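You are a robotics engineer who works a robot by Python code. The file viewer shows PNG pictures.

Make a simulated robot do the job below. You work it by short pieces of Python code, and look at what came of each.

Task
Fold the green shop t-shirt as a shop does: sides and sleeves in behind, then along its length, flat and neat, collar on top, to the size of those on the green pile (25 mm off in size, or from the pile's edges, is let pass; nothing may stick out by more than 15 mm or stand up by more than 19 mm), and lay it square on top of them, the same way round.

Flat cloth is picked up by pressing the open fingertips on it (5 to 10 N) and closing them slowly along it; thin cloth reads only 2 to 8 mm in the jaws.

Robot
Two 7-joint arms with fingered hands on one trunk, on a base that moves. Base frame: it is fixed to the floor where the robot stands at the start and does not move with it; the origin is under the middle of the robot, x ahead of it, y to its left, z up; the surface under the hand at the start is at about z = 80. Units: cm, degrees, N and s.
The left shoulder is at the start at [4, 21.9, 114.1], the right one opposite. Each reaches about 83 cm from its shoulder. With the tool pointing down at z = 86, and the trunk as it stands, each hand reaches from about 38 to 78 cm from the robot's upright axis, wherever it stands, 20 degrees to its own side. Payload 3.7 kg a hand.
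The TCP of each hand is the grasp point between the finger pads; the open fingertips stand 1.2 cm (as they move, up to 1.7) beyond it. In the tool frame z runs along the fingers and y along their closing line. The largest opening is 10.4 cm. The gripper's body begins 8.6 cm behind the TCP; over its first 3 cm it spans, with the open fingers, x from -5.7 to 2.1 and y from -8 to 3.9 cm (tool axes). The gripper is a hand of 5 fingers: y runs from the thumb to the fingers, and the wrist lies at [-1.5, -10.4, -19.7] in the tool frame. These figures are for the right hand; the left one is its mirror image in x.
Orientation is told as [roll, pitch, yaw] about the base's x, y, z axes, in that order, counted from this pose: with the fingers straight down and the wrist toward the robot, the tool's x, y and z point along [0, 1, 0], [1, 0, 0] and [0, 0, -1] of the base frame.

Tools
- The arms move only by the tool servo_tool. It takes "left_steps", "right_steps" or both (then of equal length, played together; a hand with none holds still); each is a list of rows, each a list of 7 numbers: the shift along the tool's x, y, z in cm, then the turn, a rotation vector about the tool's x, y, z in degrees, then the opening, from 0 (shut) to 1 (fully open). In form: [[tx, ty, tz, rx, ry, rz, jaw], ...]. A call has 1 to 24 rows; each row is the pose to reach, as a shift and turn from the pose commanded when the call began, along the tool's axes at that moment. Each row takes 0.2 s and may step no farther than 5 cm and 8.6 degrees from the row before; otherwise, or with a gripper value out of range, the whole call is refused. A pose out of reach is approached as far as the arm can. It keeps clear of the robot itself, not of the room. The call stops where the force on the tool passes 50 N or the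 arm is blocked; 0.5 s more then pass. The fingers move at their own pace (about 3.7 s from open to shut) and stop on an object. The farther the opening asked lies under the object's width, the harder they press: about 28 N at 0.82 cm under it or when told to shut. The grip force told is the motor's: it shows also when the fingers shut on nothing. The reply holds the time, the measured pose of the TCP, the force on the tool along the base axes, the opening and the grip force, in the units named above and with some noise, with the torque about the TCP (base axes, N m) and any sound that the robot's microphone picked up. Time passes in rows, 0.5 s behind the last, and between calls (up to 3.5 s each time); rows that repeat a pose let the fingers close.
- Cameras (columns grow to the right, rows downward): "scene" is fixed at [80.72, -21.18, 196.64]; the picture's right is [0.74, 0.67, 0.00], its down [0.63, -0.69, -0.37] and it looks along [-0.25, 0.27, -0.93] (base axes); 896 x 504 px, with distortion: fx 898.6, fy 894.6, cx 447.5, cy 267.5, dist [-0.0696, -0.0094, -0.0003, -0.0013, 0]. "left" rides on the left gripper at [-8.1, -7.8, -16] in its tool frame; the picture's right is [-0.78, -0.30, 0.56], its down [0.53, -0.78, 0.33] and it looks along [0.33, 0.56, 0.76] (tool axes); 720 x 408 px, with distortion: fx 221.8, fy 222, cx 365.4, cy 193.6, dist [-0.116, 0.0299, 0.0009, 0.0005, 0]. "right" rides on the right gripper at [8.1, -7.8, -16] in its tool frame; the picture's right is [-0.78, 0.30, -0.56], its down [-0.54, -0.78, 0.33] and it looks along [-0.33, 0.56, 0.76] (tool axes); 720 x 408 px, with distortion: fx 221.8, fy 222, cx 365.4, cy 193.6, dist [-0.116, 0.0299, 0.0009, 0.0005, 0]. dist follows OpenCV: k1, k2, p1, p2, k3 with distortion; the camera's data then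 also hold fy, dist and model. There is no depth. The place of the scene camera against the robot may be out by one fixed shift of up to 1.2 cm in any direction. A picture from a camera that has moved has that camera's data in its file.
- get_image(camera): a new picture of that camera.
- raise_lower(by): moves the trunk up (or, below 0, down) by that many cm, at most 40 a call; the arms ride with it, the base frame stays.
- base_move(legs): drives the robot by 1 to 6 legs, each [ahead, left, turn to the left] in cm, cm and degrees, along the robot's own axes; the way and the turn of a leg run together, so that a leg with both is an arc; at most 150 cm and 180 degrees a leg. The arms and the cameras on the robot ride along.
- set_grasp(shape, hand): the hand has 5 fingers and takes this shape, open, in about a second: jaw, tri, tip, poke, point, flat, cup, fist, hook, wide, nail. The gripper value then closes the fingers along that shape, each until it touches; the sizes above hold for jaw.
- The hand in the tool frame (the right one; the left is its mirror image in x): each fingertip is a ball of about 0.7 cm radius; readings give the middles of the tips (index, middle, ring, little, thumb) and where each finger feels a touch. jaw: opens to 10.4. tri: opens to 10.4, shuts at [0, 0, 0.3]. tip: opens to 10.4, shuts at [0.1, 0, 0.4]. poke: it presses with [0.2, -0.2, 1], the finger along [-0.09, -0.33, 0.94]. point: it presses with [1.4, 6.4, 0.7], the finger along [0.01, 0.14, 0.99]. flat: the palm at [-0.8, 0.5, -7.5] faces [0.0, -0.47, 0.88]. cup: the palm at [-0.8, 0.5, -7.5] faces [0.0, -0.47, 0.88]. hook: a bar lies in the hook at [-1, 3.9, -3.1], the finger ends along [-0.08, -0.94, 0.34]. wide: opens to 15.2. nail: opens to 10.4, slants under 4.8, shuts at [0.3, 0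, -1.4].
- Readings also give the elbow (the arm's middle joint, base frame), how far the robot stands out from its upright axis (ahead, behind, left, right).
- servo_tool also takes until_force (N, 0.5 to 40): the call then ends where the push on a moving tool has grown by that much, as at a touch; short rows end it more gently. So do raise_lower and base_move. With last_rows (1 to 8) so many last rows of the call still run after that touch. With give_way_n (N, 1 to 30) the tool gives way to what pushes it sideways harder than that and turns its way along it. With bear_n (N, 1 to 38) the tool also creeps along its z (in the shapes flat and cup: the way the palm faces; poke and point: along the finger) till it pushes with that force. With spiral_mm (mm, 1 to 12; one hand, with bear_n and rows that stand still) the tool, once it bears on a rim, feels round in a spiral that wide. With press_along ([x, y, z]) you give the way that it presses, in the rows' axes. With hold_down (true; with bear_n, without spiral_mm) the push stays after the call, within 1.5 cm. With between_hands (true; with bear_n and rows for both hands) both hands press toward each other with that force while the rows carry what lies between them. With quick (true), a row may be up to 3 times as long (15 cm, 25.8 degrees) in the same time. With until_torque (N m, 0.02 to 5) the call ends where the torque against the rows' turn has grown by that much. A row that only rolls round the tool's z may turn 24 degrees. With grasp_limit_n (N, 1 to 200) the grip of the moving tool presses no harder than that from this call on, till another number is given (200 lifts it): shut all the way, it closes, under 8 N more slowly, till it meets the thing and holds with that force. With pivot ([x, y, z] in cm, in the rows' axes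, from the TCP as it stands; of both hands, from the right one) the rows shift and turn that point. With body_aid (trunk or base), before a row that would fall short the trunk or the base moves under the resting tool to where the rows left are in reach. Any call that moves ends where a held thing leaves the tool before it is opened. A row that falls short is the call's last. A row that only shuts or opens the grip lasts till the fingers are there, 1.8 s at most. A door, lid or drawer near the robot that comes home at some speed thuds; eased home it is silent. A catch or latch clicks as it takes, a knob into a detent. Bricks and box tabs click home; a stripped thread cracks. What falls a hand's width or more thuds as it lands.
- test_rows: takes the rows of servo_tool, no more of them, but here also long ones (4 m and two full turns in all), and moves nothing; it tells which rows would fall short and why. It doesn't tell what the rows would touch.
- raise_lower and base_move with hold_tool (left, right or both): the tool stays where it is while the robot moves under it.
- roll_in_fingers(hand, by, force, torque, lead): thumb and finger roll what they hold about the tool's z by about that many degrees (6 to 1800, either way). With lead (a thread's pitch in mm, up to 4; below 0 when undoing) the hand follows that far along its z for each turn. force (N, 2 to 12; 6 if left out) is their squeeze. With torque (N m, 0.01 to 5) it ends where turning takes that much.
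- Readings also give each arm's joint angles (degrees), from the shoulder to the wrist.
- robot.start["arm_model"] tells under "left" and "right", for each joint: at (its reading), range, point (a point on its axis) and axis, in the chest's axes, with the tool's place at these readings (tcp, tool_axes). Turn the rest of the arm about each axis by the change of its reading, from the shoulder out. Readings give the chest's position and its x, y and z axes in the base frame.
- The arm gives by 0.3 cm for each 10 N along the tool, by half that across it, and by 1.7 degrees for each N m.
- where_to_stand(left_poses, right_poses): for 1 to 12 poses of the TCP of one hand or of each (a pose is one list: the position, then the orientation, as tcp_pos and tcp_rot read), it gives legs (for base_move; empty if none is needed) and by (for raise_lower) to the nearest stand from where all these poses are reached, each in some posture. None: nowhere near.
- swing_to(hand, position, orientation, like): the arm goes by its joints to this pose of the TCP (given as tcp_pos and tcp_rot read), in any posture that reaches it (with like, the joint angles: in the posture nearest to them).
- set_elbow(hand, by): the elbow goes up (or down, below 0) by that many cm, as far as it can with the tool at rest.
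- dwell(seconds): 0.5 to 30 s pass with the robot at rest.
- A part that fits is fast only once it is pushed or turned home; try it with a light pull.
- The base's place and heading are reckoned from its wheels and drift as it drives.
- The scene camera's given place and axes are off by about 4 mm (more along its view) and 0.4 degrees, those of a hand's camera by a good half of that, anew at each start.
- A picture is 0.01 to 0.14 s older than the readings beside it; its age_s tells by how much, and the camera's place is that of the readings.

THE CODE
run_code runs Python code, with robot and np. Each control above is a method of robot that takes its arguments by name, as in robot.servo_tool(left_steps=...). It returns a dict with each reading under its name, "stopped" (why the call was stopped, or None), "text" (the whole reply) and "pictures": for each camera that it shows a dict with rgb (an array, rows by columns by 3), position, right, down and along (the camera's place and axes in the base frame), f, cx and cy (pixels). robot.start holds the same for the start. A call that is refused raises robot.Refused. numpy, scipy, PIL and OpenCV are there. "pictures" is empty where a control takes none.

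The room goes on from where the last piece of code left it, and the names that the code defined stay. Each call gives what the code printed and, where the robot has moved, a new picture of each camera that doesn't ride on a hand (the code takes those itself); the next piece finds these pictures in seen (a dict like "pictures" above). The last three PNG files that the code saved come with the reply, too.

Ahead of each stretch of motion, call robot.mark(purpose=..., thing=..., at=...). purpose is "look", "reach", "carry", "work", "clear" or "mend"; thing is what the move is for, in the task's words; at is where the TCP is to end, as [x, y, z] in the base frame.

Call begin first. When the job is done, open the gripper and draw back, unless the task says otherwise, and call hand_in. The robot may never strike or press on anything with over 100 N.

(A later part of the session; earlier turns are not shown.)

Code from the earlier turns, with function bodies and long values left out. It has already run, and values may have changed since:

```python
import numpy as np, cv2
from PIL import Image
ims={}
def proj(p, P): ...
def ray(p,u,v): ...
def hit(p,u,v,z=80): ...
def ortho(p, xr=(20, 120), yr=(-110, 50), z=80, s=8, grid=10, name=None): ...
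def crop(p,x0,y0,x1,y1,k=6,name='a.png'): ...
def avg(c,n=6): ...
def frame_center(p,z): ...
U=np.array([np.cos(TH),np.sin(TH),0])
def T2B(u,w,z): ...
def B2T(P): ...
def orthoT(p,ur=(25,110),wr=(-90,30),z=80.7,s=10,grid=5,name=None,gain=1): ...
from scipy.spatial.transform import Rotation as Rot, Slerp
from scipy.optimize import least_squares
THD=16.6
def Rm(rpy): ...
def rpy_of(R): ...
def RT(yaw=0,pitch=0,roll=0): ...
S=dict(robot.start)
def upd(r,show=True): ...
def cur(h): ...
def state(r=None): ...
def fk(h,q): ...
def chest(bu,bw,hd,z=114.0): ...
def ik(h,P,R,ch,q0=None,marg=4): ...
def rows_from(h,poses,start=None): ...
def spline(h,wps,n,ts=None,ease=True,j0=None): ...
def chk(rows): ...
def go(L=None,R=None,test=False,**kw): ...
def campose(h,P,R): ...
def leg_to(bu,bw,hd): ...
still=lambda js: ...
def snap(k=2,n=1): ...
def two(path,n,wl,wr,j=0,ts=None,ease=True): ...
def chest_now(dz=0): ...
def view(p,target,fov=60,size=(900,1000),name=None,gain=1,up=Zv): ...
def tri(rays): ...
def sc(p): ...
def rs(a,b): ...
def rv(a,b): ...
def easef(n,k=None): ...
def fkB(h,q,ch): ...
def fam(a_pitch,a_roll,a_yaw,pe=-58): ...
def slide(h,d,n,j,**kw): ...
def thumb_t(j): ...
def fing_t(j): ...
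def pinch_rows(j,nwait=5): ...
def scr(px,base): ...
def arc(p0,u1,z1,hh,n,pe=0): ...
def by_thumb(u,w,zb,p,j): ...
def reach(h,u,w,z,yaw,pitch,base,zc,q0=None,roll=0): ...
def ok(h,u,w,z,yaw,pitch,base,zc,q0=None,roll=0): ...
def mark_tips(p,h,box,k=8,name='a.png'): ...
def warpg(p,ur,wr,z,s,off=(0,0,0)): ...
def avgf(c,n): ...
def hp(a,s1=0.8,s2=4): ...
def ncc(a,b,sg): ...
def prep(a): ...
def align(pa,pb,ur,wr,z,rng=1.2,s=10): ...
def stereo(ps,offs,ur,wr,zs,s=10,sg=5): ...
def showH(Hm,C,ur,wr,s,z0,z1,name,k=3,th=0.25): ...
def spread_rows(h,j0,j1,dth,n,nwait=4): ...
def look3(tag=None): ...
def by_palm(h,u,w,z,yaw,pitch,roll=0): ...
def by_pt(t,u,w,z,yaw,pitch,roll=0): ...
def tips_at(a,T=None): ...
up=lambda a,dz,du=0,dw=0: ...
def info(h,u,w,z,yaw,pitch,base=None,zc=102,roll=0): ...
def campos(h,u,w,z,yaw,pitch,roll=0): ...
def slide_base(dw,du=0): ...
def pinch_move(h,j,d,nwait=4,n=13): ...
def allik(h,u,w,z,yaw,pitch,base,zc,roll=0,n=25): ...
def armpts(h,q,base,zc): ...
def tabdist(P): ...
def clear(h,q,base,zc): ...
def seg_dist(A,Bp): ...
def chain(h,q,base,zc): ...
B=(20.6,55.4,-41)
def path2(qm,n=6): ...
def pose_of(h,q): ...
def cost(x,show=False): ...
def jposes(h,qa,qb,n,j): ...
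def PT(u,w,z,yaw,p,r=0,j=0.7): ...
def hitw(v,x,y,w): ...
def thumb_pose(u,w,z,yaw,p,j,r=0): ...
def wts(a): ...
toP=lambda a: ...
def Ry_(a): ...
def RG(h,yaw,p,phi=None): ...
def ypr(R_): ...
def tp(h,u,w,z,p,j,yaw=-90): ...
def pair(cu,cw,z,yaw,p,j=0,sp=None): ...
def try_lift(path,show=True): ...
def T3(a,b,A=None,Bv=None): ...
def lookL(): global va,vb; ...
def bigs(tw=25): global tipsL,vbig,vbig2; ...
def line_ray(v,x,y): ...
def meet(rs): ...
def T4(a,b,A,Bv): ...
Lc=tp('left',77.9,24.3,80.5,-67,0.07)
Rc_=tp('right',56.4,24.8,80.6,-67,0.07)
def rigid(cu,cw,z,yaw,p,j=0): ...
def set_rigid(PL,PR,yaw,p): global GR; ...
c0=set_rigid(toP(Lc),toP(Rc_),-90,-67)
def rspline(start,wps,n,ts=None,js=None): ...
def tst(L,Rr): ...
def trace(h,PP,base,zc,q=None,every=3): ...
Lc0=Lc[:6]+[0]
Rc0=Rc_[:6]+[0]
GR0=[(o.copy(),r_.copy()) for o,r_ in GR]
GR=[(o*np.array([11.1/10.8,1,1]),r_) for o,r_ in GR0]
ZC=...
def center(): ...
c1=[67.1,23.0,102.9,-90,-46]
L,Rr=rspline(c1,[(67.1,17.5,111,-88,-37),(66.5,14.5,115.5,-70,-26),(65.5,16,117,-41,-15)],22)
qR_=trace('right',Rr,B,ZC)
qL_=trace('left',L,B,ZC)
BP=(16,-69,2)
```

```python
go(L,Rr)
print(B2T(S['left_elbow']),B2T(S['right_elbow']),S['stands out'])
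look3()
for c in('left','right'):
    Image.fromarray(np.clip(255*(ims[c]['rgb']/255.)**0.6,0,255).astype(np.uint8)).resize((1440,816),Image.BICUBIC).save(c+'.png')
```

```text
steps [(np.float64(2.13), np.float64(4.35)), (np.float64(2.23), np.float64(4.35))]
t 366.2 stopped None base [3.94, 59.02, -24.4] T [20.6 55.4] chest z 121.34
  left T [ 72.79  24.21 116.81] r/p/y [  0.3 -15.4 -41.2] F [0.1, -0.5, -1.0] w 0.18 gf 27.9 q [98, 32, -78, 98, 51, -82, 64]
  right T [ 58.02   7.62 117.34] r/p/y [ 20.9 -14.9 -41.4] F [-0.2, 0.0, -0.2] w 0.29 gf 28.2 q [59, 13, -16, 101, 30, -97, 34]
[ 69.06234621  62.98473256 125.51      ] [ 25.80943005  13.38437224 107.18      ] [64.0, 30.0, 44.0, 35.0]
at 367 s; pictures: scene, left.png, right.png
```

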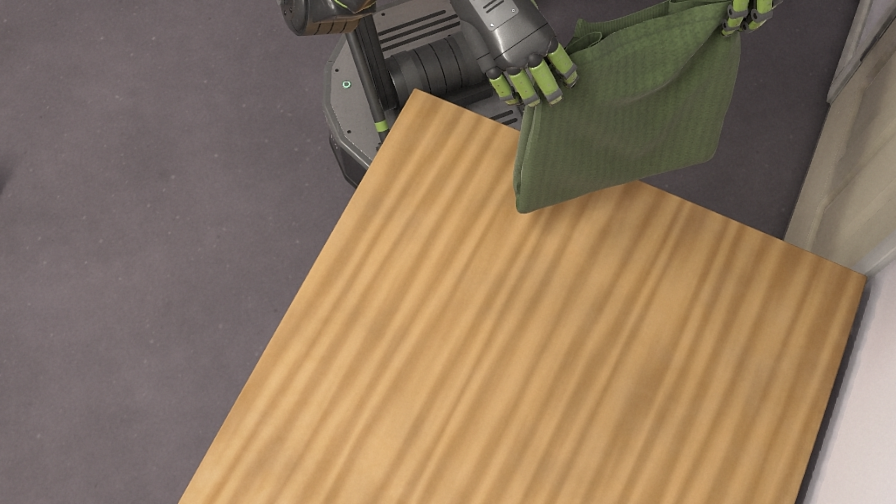

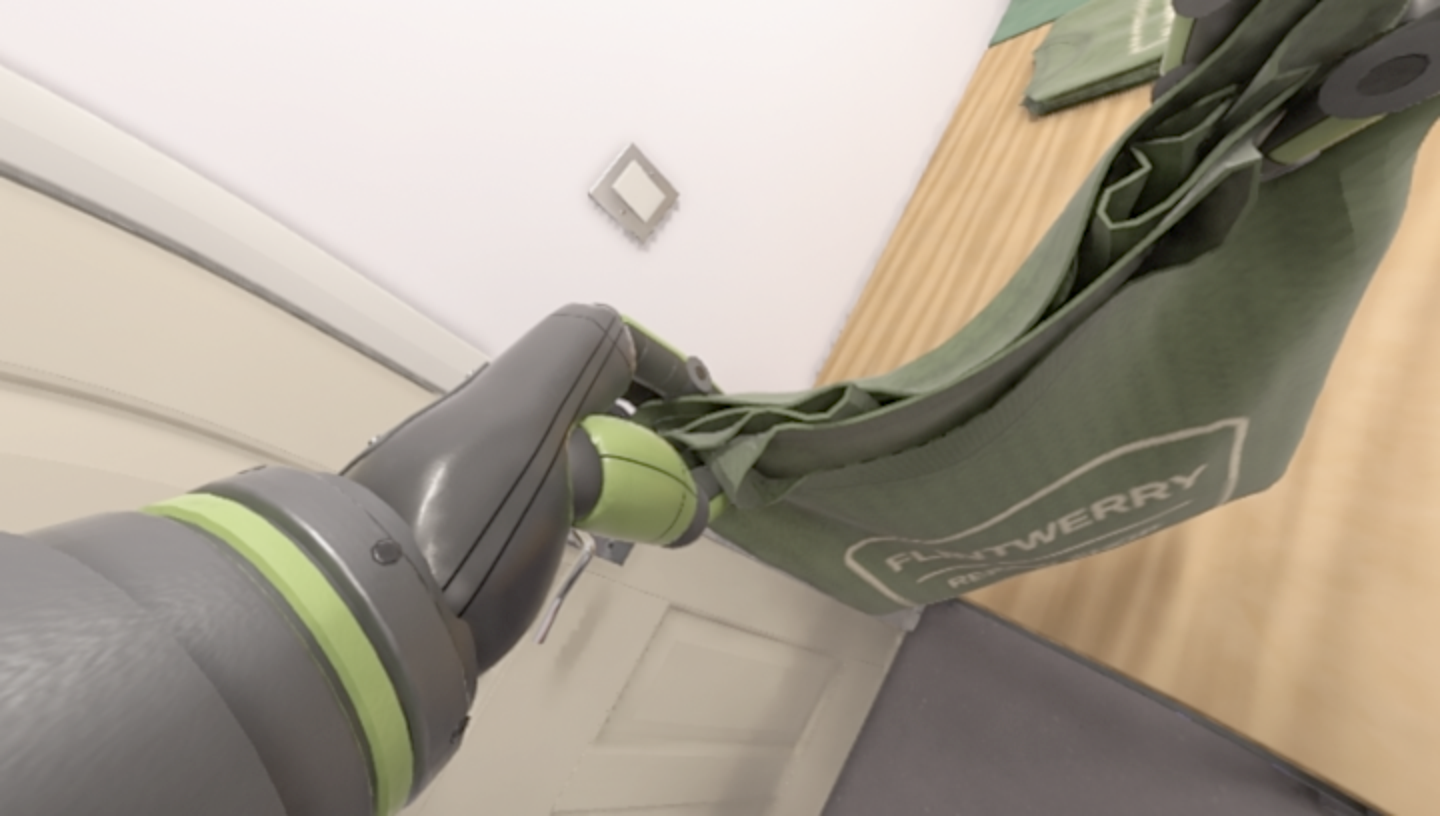

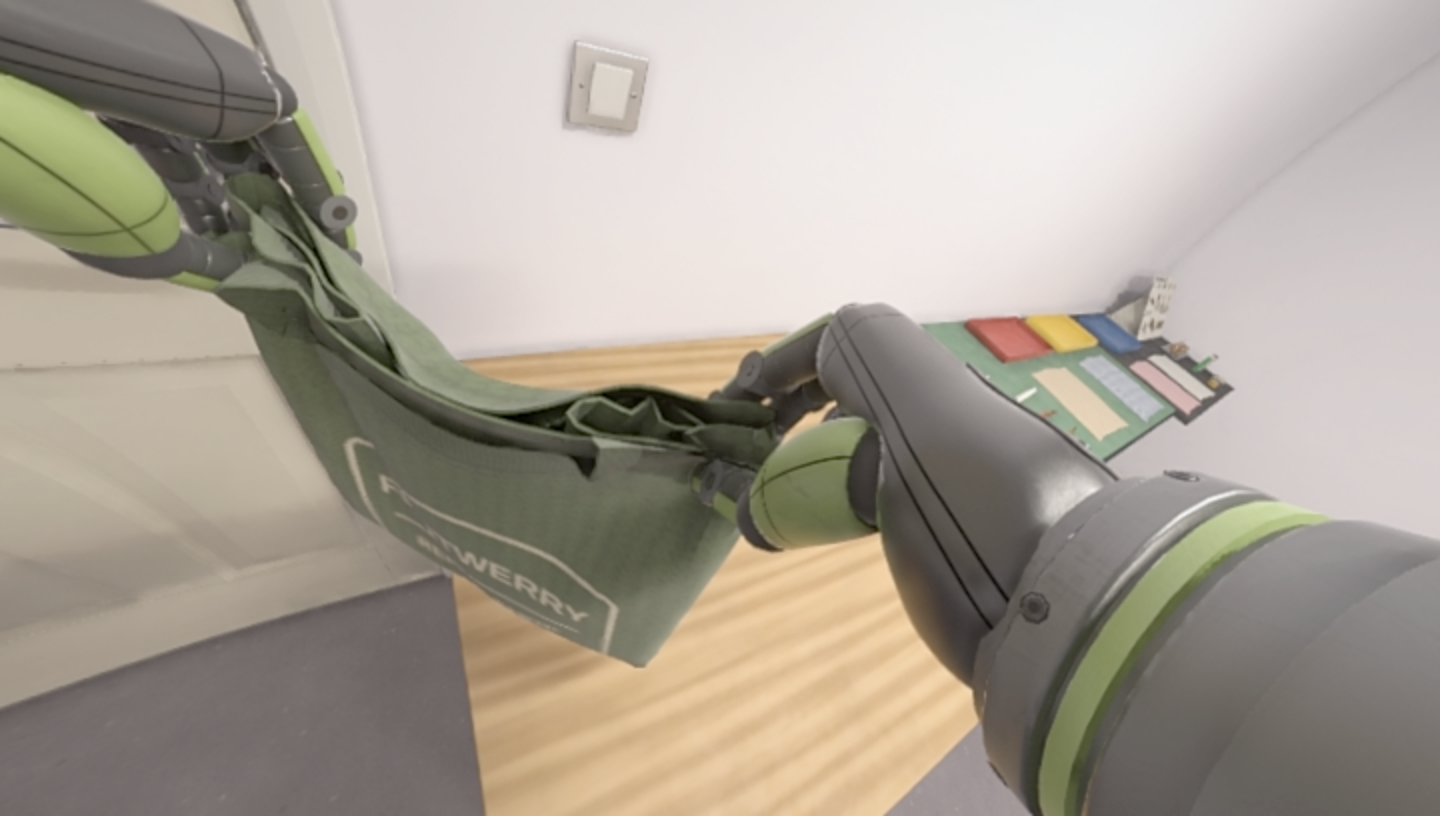

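```python
def legs_to(pts):
    keep=list(S['robot x, y, heading']);out=[]
    for bu,bw,hd in pts:
        out.append(leg_to(bu,bw,hd));S['robot x, y, heading']=[*T2B(bu,bw,0)[:2],hd+THD]
    S['robot x, y, heading']=keep;return out
lg=legs_to([(9.5,33,-24),(9.0,-5,-4),(9.5,-34,0)]);print(np.round(lg,1))
r=robot.base_move(legs=lg);upd(r)
look3()
for c in('left','right'):
    Image.fromarray(np.clip(255*(ims[c]['rgb']/255.)**0.7,0,255).astype(np.uint8)).resize((1440,816),Image.BICUBIC).save(c+'.png')
```

```text
[[  2.7 -25.   17. ]
 [  8.8 -37.2  20. ]
 [  1.5 -29.    4. ]]
t 373.0 stopped None base [17.11, -28.74, 15.4] T [  8.2 -32.4] chest z 121.33
  left T [ 68.67 -23.3  116.87] r/p/y [  0.2 -15.3  -0.8] F [0.3, -0.5, -0.9] w 0.16 gf 28.0 q [98, 32, -78, 98, 51, -83, 65]
  right T [ 67.99 -45.45 117.25] r/p/y [ 21.  -14.9  -1.1] F [-0.2, -0.1, -0.3] w 0.26 gf 28.2 q [59, 13, -16, 101, 30, -97, 33]
at 373 s; pictures: scene, left.png, right.png
```

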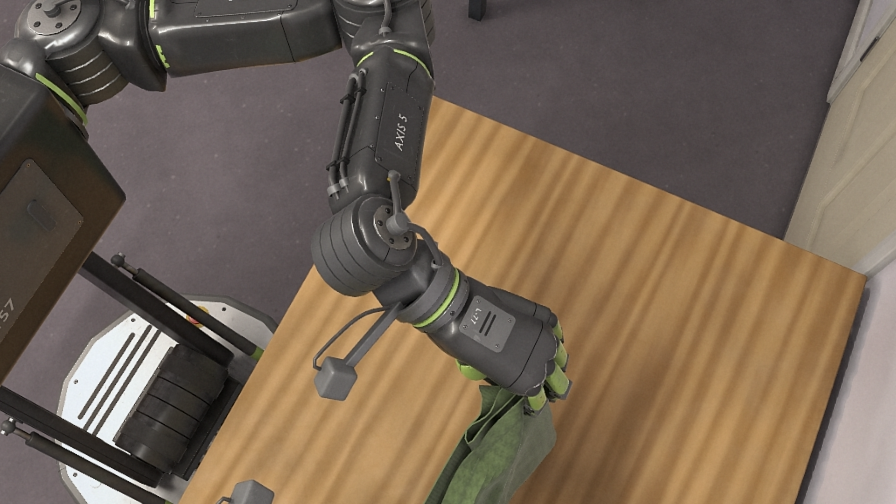

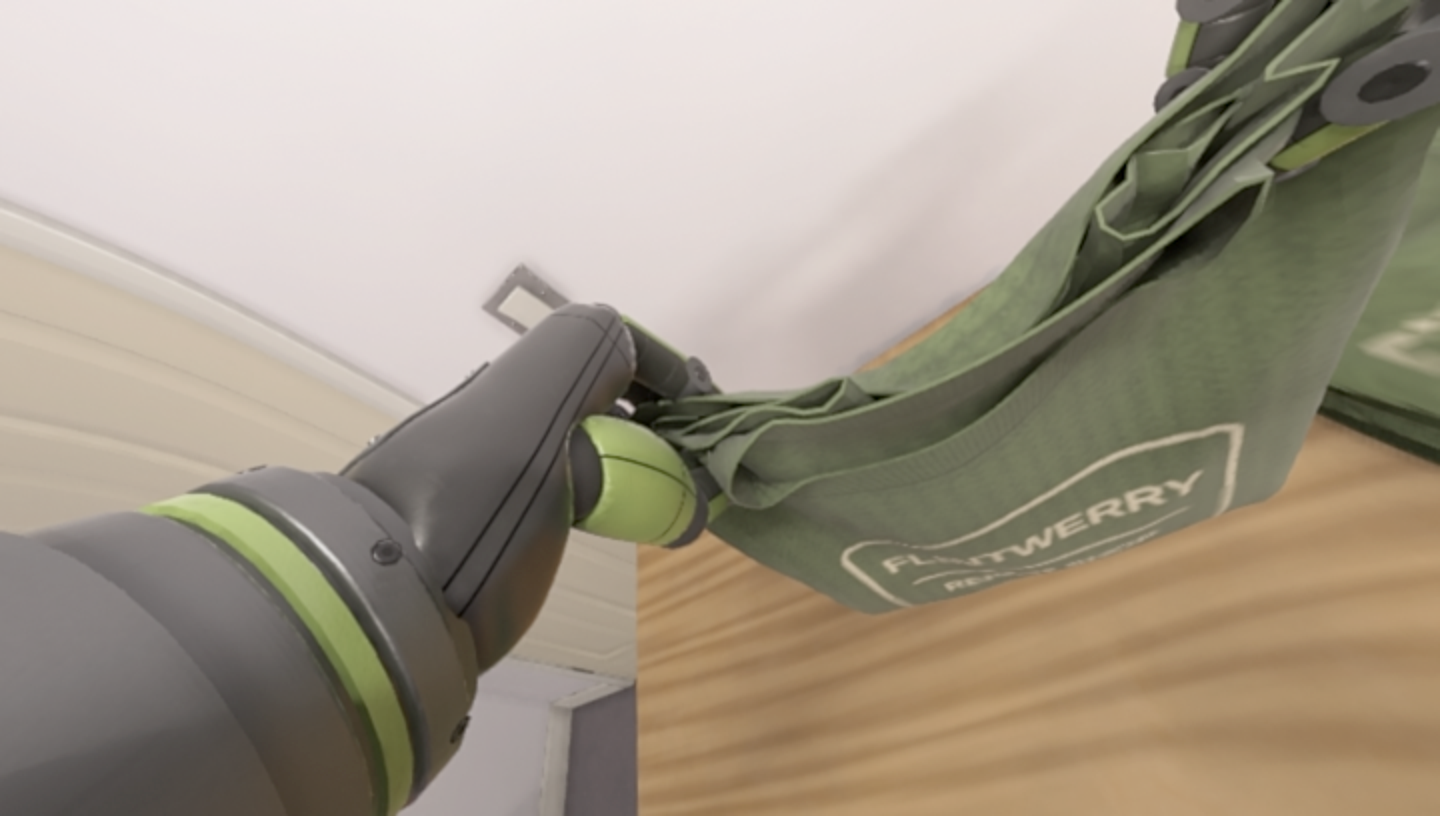

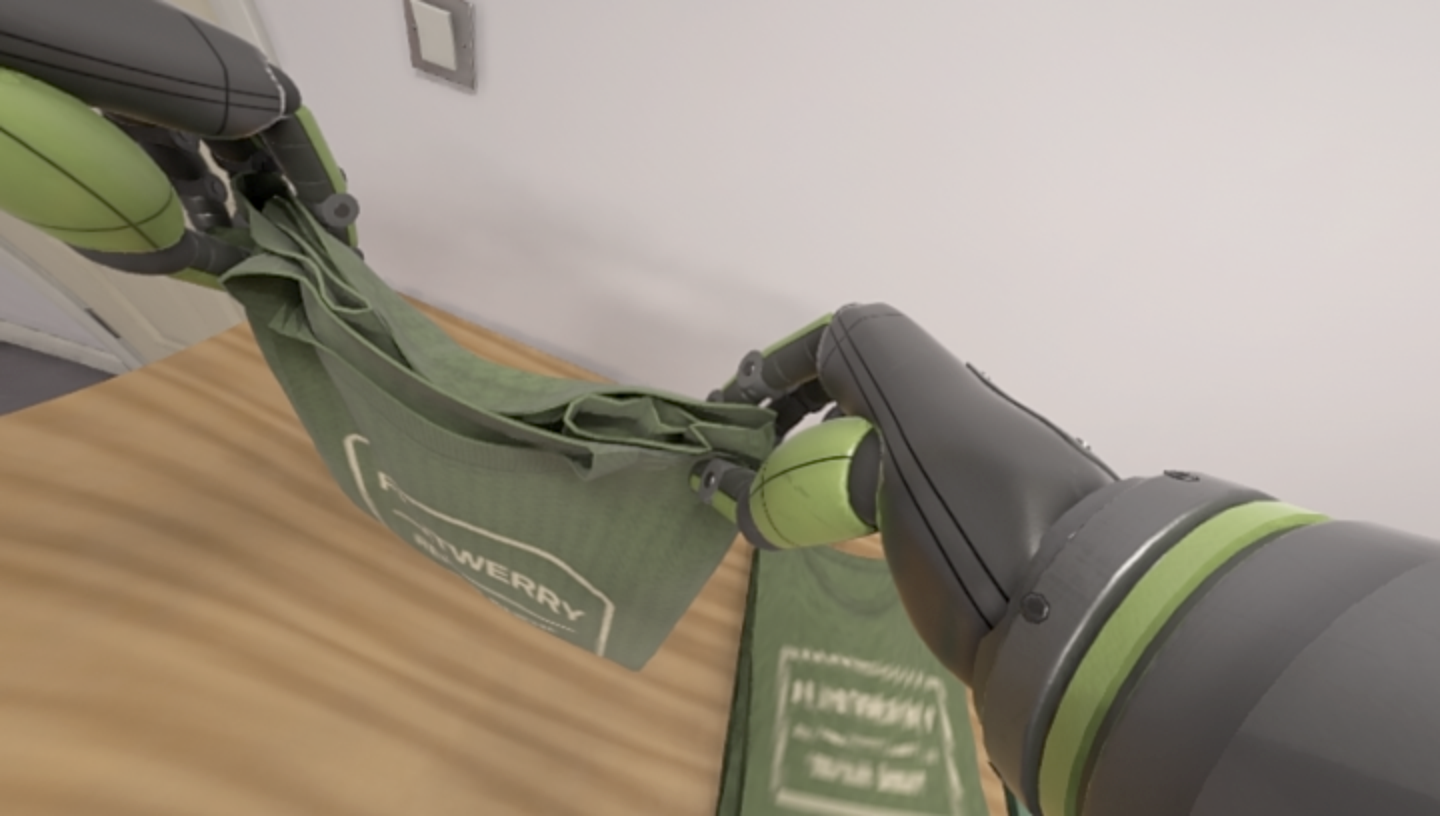

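```python
pA=dict(ims);
a=orthoT(ims['right'],(48,100),(-98,-46),z=83.3,s=16,grid=2,gain=1.2)
b=orthoT(ims['left'],(48,100),(-98,-46),z=83.3,s=16,grid=2,gain=1.2)
Image.fromarray(np.hstack([a,b])).save('a.png')
print(B2T(ims['right']['position']),B2T(ims['left']['position']))
# hanging bottom corners
for h,(x,y) in(('right',(640,670)),('left',(1278,497))):
    print(h,B2T(ray(ims[h],x/2-.25,y/2-.25)))
print('right bottom corner',B2T(tri([(ims['right']['position'],ray(ims['right'],319.8,334.8)),(ims['left']['position'],ray(ims['left'],639,248))])[0]))
print('left bottom corner',B2T(tri([(ims['right']['position'],ray(ims['right'],180,258)),(ims['left']['position'],ray(ims['left'],436,306))])[0]))
```

```text
[ 55.91465695 -43.42396617 132.47      ] [ 56.89984569 -31.01839069 130.19      ]
right [ 0.23114743 -0.08135233 -0.96951156]
left [ 0.20308842 -0.34368701 -0.91686113]
right bottom corner [ 66.59325528 -47.23269474  87.10167667]
left bottom corner [ 70.71743828 -16.4074031   86.25994721]
at 373 s; pictures: a.png
```

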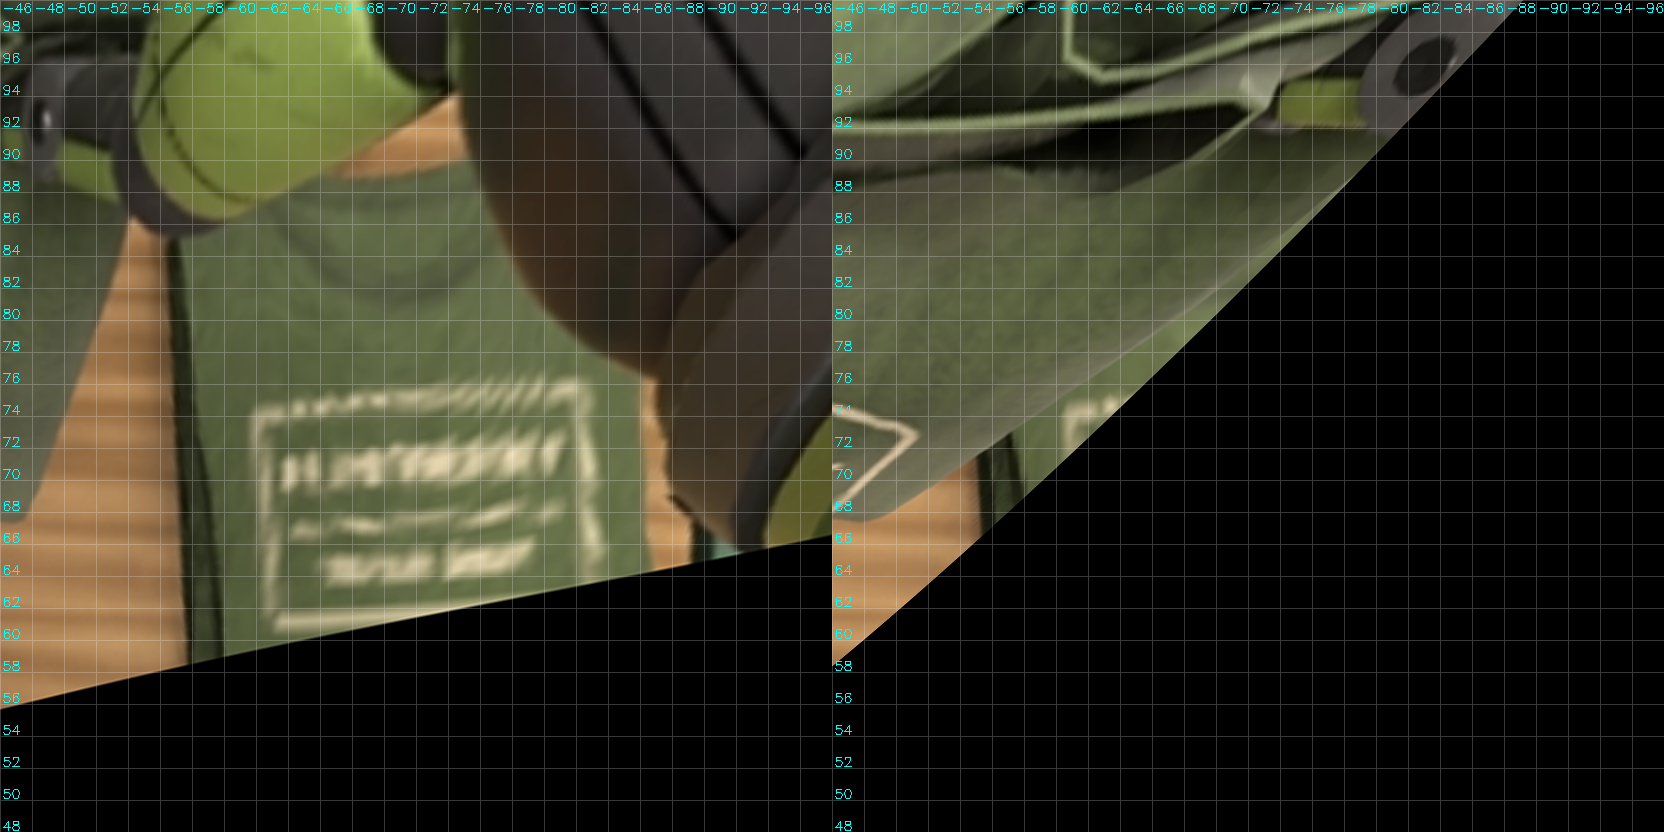

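```python
def baseT():
    x,y,h=S['robot x, y, heading'];b=B2T([x,y,0]);return (b[0],b[1],h-THD)
def center():
    (PL,RL),(PR,RR_)=cur('left'),cur('right');e=ypr(RL);e2=ypr(RR_);return [*B2T((PL+PR)/2),(e[0]+e2[0])/2,(e[1]+e2[1])/2]
B=baseT();ZC=S['chest position'][2];c1=center();print(B,np.round(c1,1))
hd=np.radians(B[2]);f_=np.array([np.cos(hd),np.sin(hd)]);l_=np.array([-np.sin(hd),np.cos(hd)])
cc=np.array(B[:2])+44*f_-5.8*l_
L,Rr=rspline(c1,[(cc[0],cc[1],116,B[2]+4,-14)],11)
okk=tst(L,Rr);trace('right',Rr,B,ZC,every=20);trace('left',L,B,ZC,every=20)
if okk:
    go(L,Rr)
    lg=legs_to([(12,-58,1),(15.2,-68.3,1)]);print(np.round(lg,1))
    r=robot.base_move(legs=lg);upd(r)
    look3()
    for c in('left','right'):
        Image.fromarray(np.clip(255*(ims[c]['rgb']/255.)**0.7,0,255).astype(np.uint8)).resize((1440,816),Image.BICUBIC).save(c+'.png')
    a=orthoT(ims['right'],(40,92),(-98,-46),z=83.3,s=16,grid=2,gain=1.2)
    b=orthoT(ims['left'],(40,92),(-98,-46),z=83.3,s=16,grid=2,gain=1.2)
    Image.fromarray(np.hstack([b,a])).save('a.png')
```

```text
(np.float64(8.186215569879488), np.float64(-32.43031875642703), -1.200000000000001) [ 68.3 -34.4 117.1  -0.9 -15.1]
['every row is in reach']
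    right [ 52. -50. 116.] [  47   27   -4  132   50 -111   43] 0.0 [ 34. -69. 104.] d 29 cl 23.3
    left [ 52. -28. 116.] [ 100   26  -76  127   57 -109   94] 0.0 [ 42.   1. 127.] d 31 cl 44.5
steps [(np.float64(2.21), np.float64(0.49)), (np.float64(2.04), np.float64(0.49))]
t 376.1 stopped None base [17.11, -28.74, 15.5] T [  8.2 -32.4] chest z 121.33
  left T [ 51.64 -28.08 115.72] r/p/y [ -0.1 -14.2   2.7] F [0.3, -0.4, -0.5] w 0.16 gf 27.8 q [108, 28, -84, 128, 62, -103, 98]
  right T [ 52.5  -50.23 116.18] r/p/y [ 20.7 -14.    2.8] F [0.0, 0.1, -0.4] w 0.26 gf 27.6 q [50, 41, -14, 133, 58, -100, 53]
[[  3.8 -25.6   2.1]
 [  3.  -10.4   0. ]]
t 379.5 stopped None base [34.0, -60.15, 17.6] T [ 15.4 -67.4] chest z 121.36
  left T [ 58.41 -61.93 115.71] r/p/y [  0.1 -14.1   4.6] F [0.5, -0.6, -0.7] w 0.16 gf 27.7 q [108, 28, -84, 128, 62, -103, 98]
  right T [ 59.97 -84.05 116.12] r/p/y [ 21.1 -13.9   4.6] F [-0.1, 0.0, -0.5] w 0.26 gf 28.0 q [50, 41, -13, 133, 58, -100, 53]
at 381 s; pictures: scene, left.png, right.png, a.png
```

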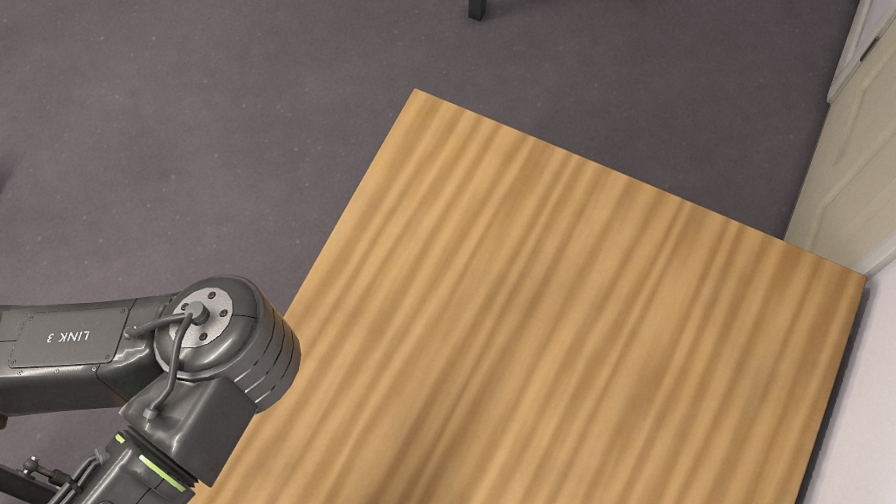

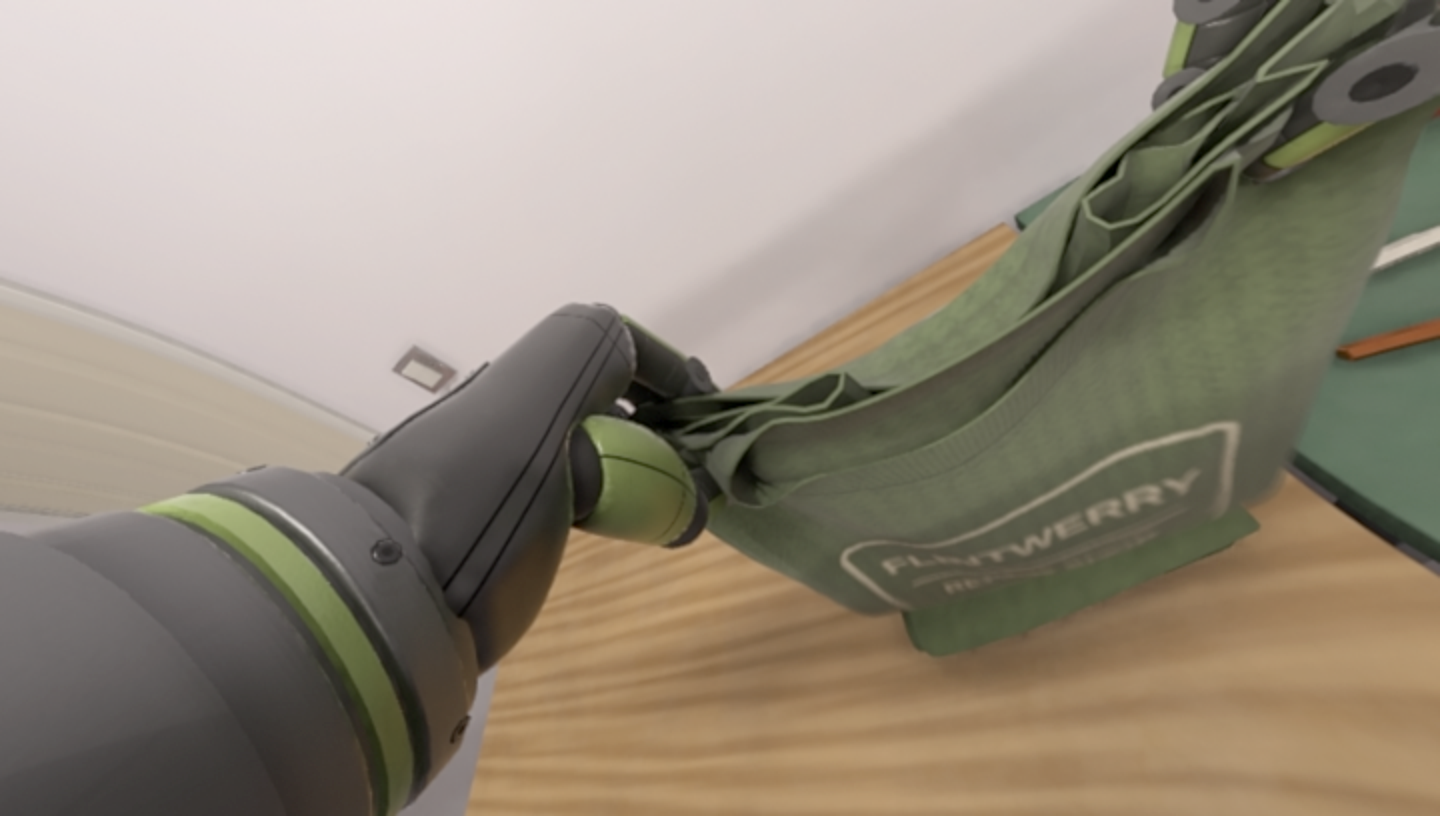

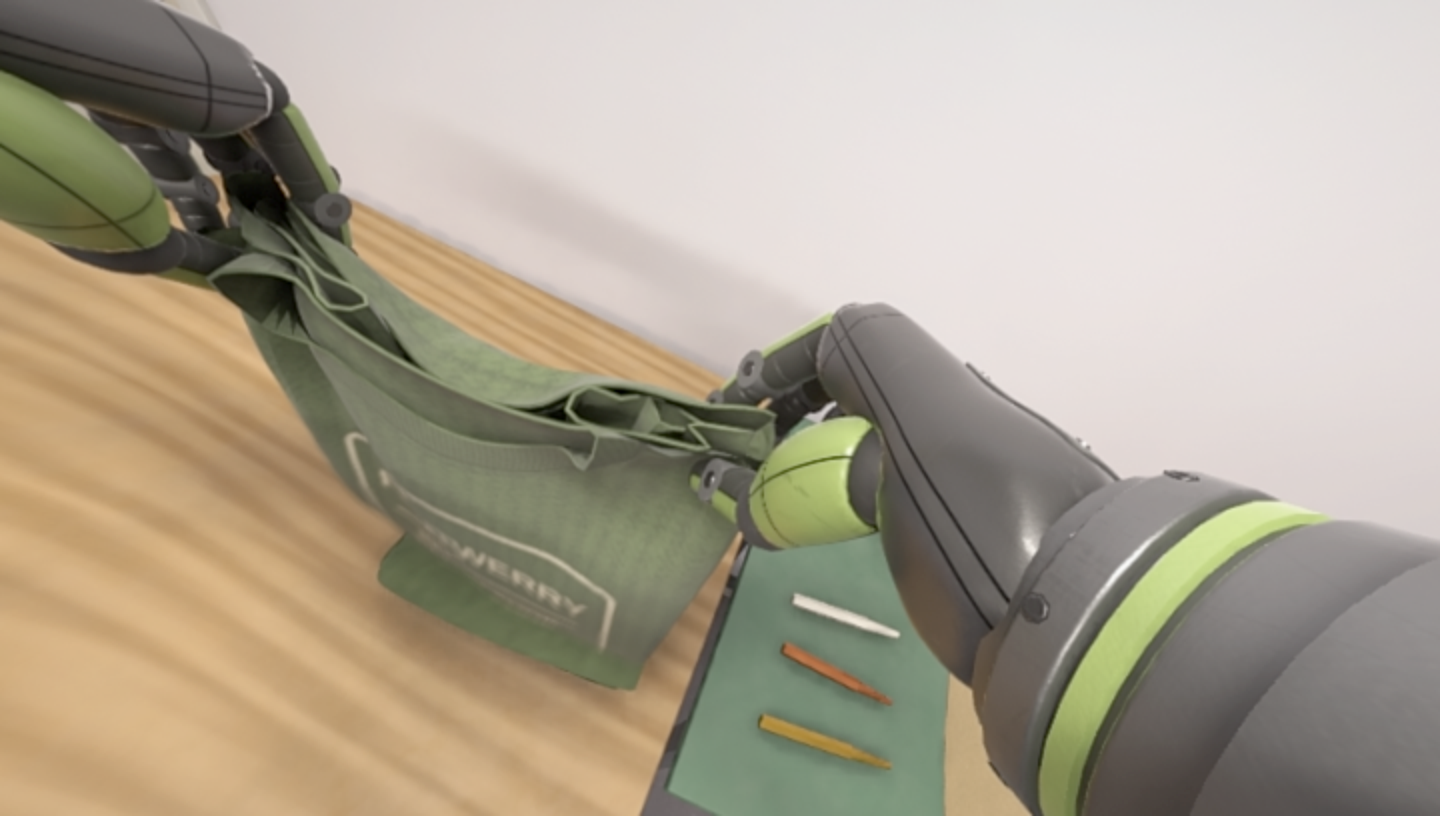

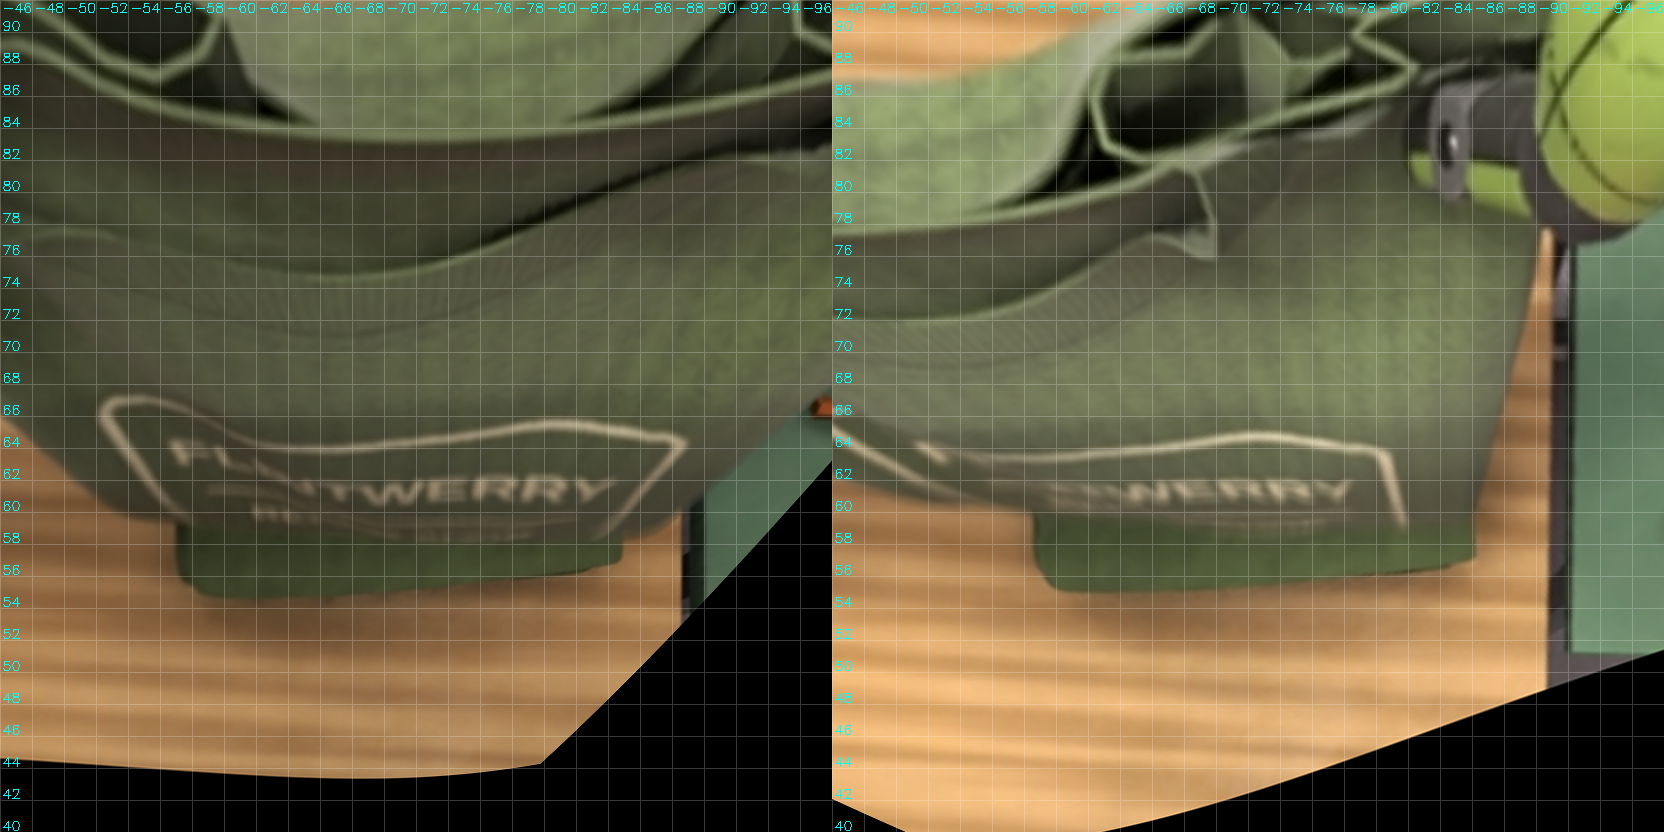

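```python
ims['left']=avgf('left',10);ims['right']=avgf('right',10)
tg=T2B(58,-72,96)
vl=view(ims['left'],tg,fov=42,size=(1700,800),gain=1.7,up=U,name='a.png')
vr=view(ims['right'],tg,fov=42,size=(1700,800),gain=1.7,up=U,name='b.png')
print(B2T(vl['position']),B2T(vr['position']))
```

```text
[ 47.62271464 -70.50366693 129.3       ] [ 47.93762604 -83.098556   131.58      ]
at 381 s; pictures: a.png, b.png
```

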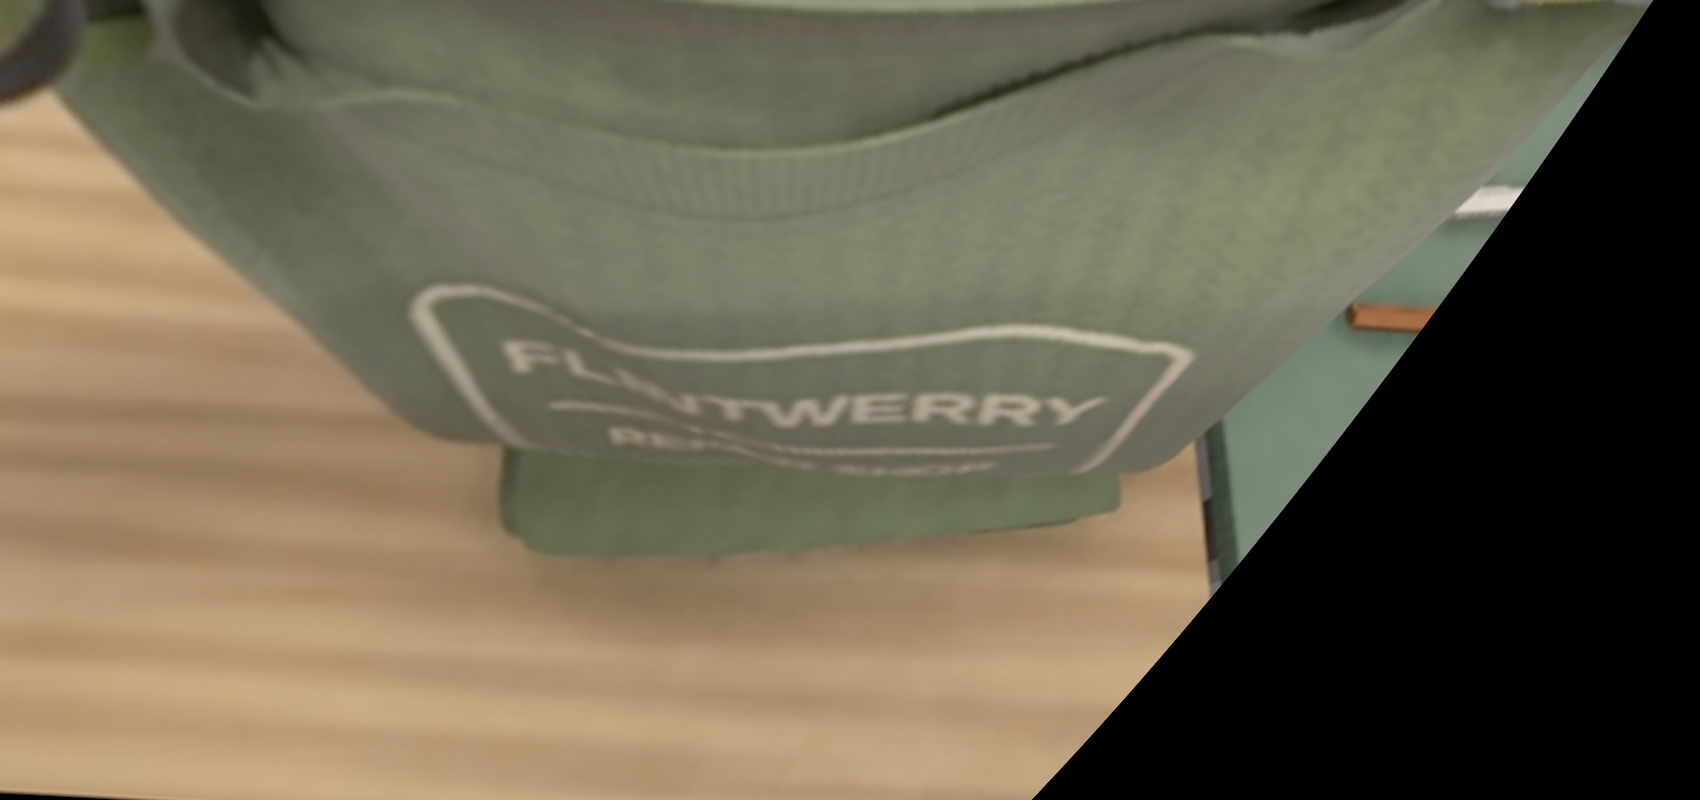

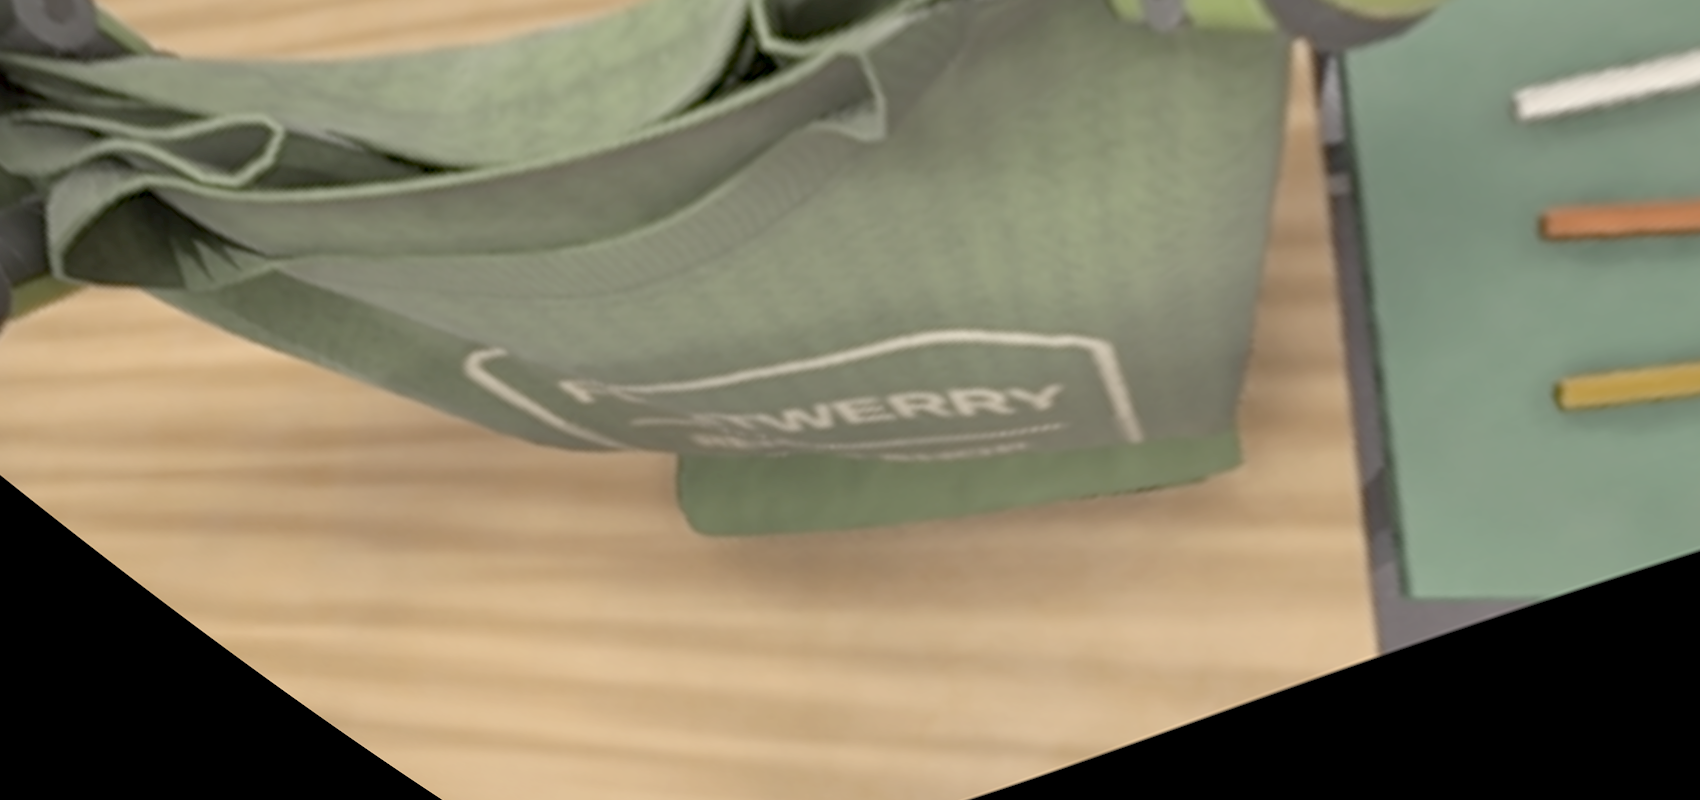

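```python
pts={'pileR':((1119,508),(1241,461)),'pileL':((535,550),(697,533)),
'frameTL':((416,304),(470,366)),'frameTR':((1188,353),(1101,345)),'Ytop':((1103,399),(1062,386)),'lineR':((1055,447),(1064,427)),'lineL':((552,406),(632,423)),
'Fbot':((521,372),(578,402)),'SHOPend':((995,467),(1027,447)),'REP':((612,432),(695,440)),
'frameBL':((520,445),(622,449)),'frameBR':((1080,470),(1137,439)),'cornerL':((435,437),(552,445)),'cornerR':((1160,467),(1238,425)),'neck':((745,154),(570,250))}
def rays2(k,x):
    a,b=pts[k];Rc=Rot.from_rotvec(x[:3],degrees=True).as_matrix()
    return [(vl['position'],ray(vl,*a)),(vr['position']+x[3:],Rc@ray(vr,*b))]
def resid(x):
    out=list(x[:3]/0.8)+list(x[3:]/0.4)
    for k in('pileR','pileL'):
        P_,e=tri(rays2(k,x));out+=[(P_[2]-82.8)/0.4,e/0.08]
    for k in('frameTL','frameTR','Ytop','lineR','lineL','Fbot','SHOPend','REP'):
        P_,e=tri(rays2(k,x));out.append(e/0.05)
    return np.array(out)
sol=least_squares(resid,np.zeros(6)+1e-3);print(sol.x.round(2))
for k in pts: P_,e=tri(rays2(k,sol.x));print(k,B2T(P_).round(1),round(e,2),' raw',B2T(tri(rays2(k,np.zeros(6)))[0]).round(1))
```

```text
[ 0.32  0.93  0.55  0.45  0.71 -0.27]
pileR [ 57.3 -85.1  82.4] 0.12  raw [ 58.3 -86.5  77.8]
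pileL [ 55.  -58.7  83.1] 0.02  raw [ 55.8 -57.5  78.4]
frameTL [ 58.1 -60.3 103.6] 0.01  raw [ 58.8 -59.6 101.7]
frameTR [ 57.  -80.7 103.6] 0.06  raw [ 57.6 -81.4 101.6]
Ytop [ 56.7 -79.3 100.4] 0.02  raw [ 57.4 -79.9  98.1]
lineR [ 56.4 -78.8  96.2] 0.0  raw [ 57.1 -79.5  93.4]
lineL [ 57.6 -62.2  96.1] 0.01  raw [ 58.5 -61.5  93.3]
Fbot [ 57.6 -62.1  99.9] 0.04  raw [ 58.3 -61.5  97.5]
SHOPend [ 56.3 -77.2  93.9] 0.01  raw [ 57.  -77.8  90.9]
REP [ 57.4 -63.8  93.8] 0.03  raw [ 58.2 -63.2  90.7]
frameBL [ 56.9 -60.7  94.2] 0.14  raw [ 57.8 -59.9  91.2]
frameBR [ 56.9 -81.   91.1] 0.01  raw [ 57.7 -81.9  87.7]
cornerL [ 56.9 -58.3  95.5] 0.22  raw [ 57.7 -57.2  92.6]
cornerR [ 57.5 -84.7  89.3] 0.06  raw [ 58.4 -86.   85.6]
neck [ 57.9 -69.3 111.7] 0.03  raw [ 58.4 -69.2 110.7]
at 381 s; pictures: none, as the robot has not moved
```

```python
B=baseT();ZC=S['chest position'][2];c1=center();print(B,np.round(c1,1))
GR=[(o*np.array([11.4/11.1,1,1]),r_) for o,r_ in GR]
robot.mark(purpose='carry',thing='folded green t-shirt: lay it square on the green pile',at=[float(x) for x in T2B(81.3,-60,89.5)])
L,Rr=rspline(c1,[(58.6,-73.3,110.6,6.3,-10)],8)
L2,R2=rspline([58.6,-73.3,110.6,6.3,-10],[(66,-72.6,106,5.7,-3),(73.6,-72,99,5.3,3),(80.2,-71.4,92,5.3,4),(82.2,-71.2,89.5,5.3,3)],16)
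okk=tst(L+L2,Rr+R2);trace('right',Rr+R2,B,ZC,every=4);trace('left',L+L2,B,ZC,every=4)
def lookP(z=84,g=1.3):
    ims['left']=avgf('left',8);ims['right']=avgf('right',8)
    a=orthoT(ims['right'],(48,100),(-98,-46),z=z,s=16,grid=2,gain=g)
    b=orthoT(ims['left'],(48,100),(-98,-46),z=z,s=16,grid=2,gain=g)
    Image.fromarray(np.hstack([b,a])).save('a.png')
    for c in('left','right'):
        Image.fromarray(np.clip(255*(ims[c]['rgb']/255.)**0.7,0,255).astype(np.uint8)).resize((1440,816),Image.BICUBIC).save(c+'.png')
if okk:
    go(L,Rr);lookP(83.5)
```

```text
(np.float64(15.398812232405373), np.float64(-67.35650734584686), 1.0) [ 59.2 -73.  115.9   4.6 -14. ]
['every row is in reach']
    right [ 60. -84. 113.] [ 43  43 -11 133  59 -96  50] 0.0 [  38. -110.  106.] d 28 cl 32.0
    right [ 60. -85. 111.] [ 38  43 -11 132  58 -94  48] 0.0 [  37. -110.  104.] d 28 cl 31.1
    right [ 65. -84. 108.] [ 42  39 -18 119  54 -91  43] 0.0 [  39. -108.  104.] d 34 cl 29.6
    right [ 72. -84. 101.] [ 47  32 -25  97  50 -85  34] 0.0 [  42. -105.  104.] d 44 cl 27.4
    right [ 79. -83.  94.] [ 51  24 -29  72  48 -73  23] 0.0 [  44. -101.  104.] d 52 cl 25.8
    right [ 83. -83.  90.] [ 54  18 -30  54  48 -63  13] 0.0 [ 46. -97. 105.] d 56 cl 23.5
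    left [ 58. -62. 113.] [ 106   26  -86  128   60 -102  101] 0.0 [ 47. -33. 130.] d 31 cl 43.8
    left [ 57. -62. 110.] [ 103   26  -88  128   59 -102  104] 0.0 [ 48. -33. 128.] d 30 cl 43.5
    left [ 63. -61. 107.] [ 99  27 -90 117  57 -93  93] 0.0 [ 48. -32. 126.] d 35 cl 41.5
    left [ 70. -61. 101.] [ 92  25 -93  96  57 -80  80] 0.0 [ 49. -33. 122.] d 44 cl 36.1
    left [ 77. -60.  94.] [ 85  18 -95  73  56 -67  69] 0.0 [ 50. -37. 119.] d 51 cl 29.3
    left [ 81. -60.  89.] [ 80  12 -96  57  56 -59  62] 0.0 [ 50. -40. 116.] d 56 cl 24.5
steps [(np.float64(0.97), np.float64(0.78)), (np.float64(0.95), np.float64(0.78))]
t 383.1 stopped None base [33.99, -60.13, 17.6] T [ 15.4 -67.3] chest z 121.33
  left T [ 57.41 -61.69 110.4 ] r/p/y [ -0.3 -10.1   6. ] F [0.6, -0.7, -0.7] w 0.16 gf 28.0 q [106, 27, -90, 130, 60, -100, 105]
  right T [ 59.72 -84.43 110.86] r/p/y [ 21.1 -10.    6.4] F [-0.4, 0.1, -0.2] w 0.26 gf 28.4 q [40, 43, -12, 132, 58, -94, 49]
at 384 s; pictures: scene, a.png, left.png, right.png
```

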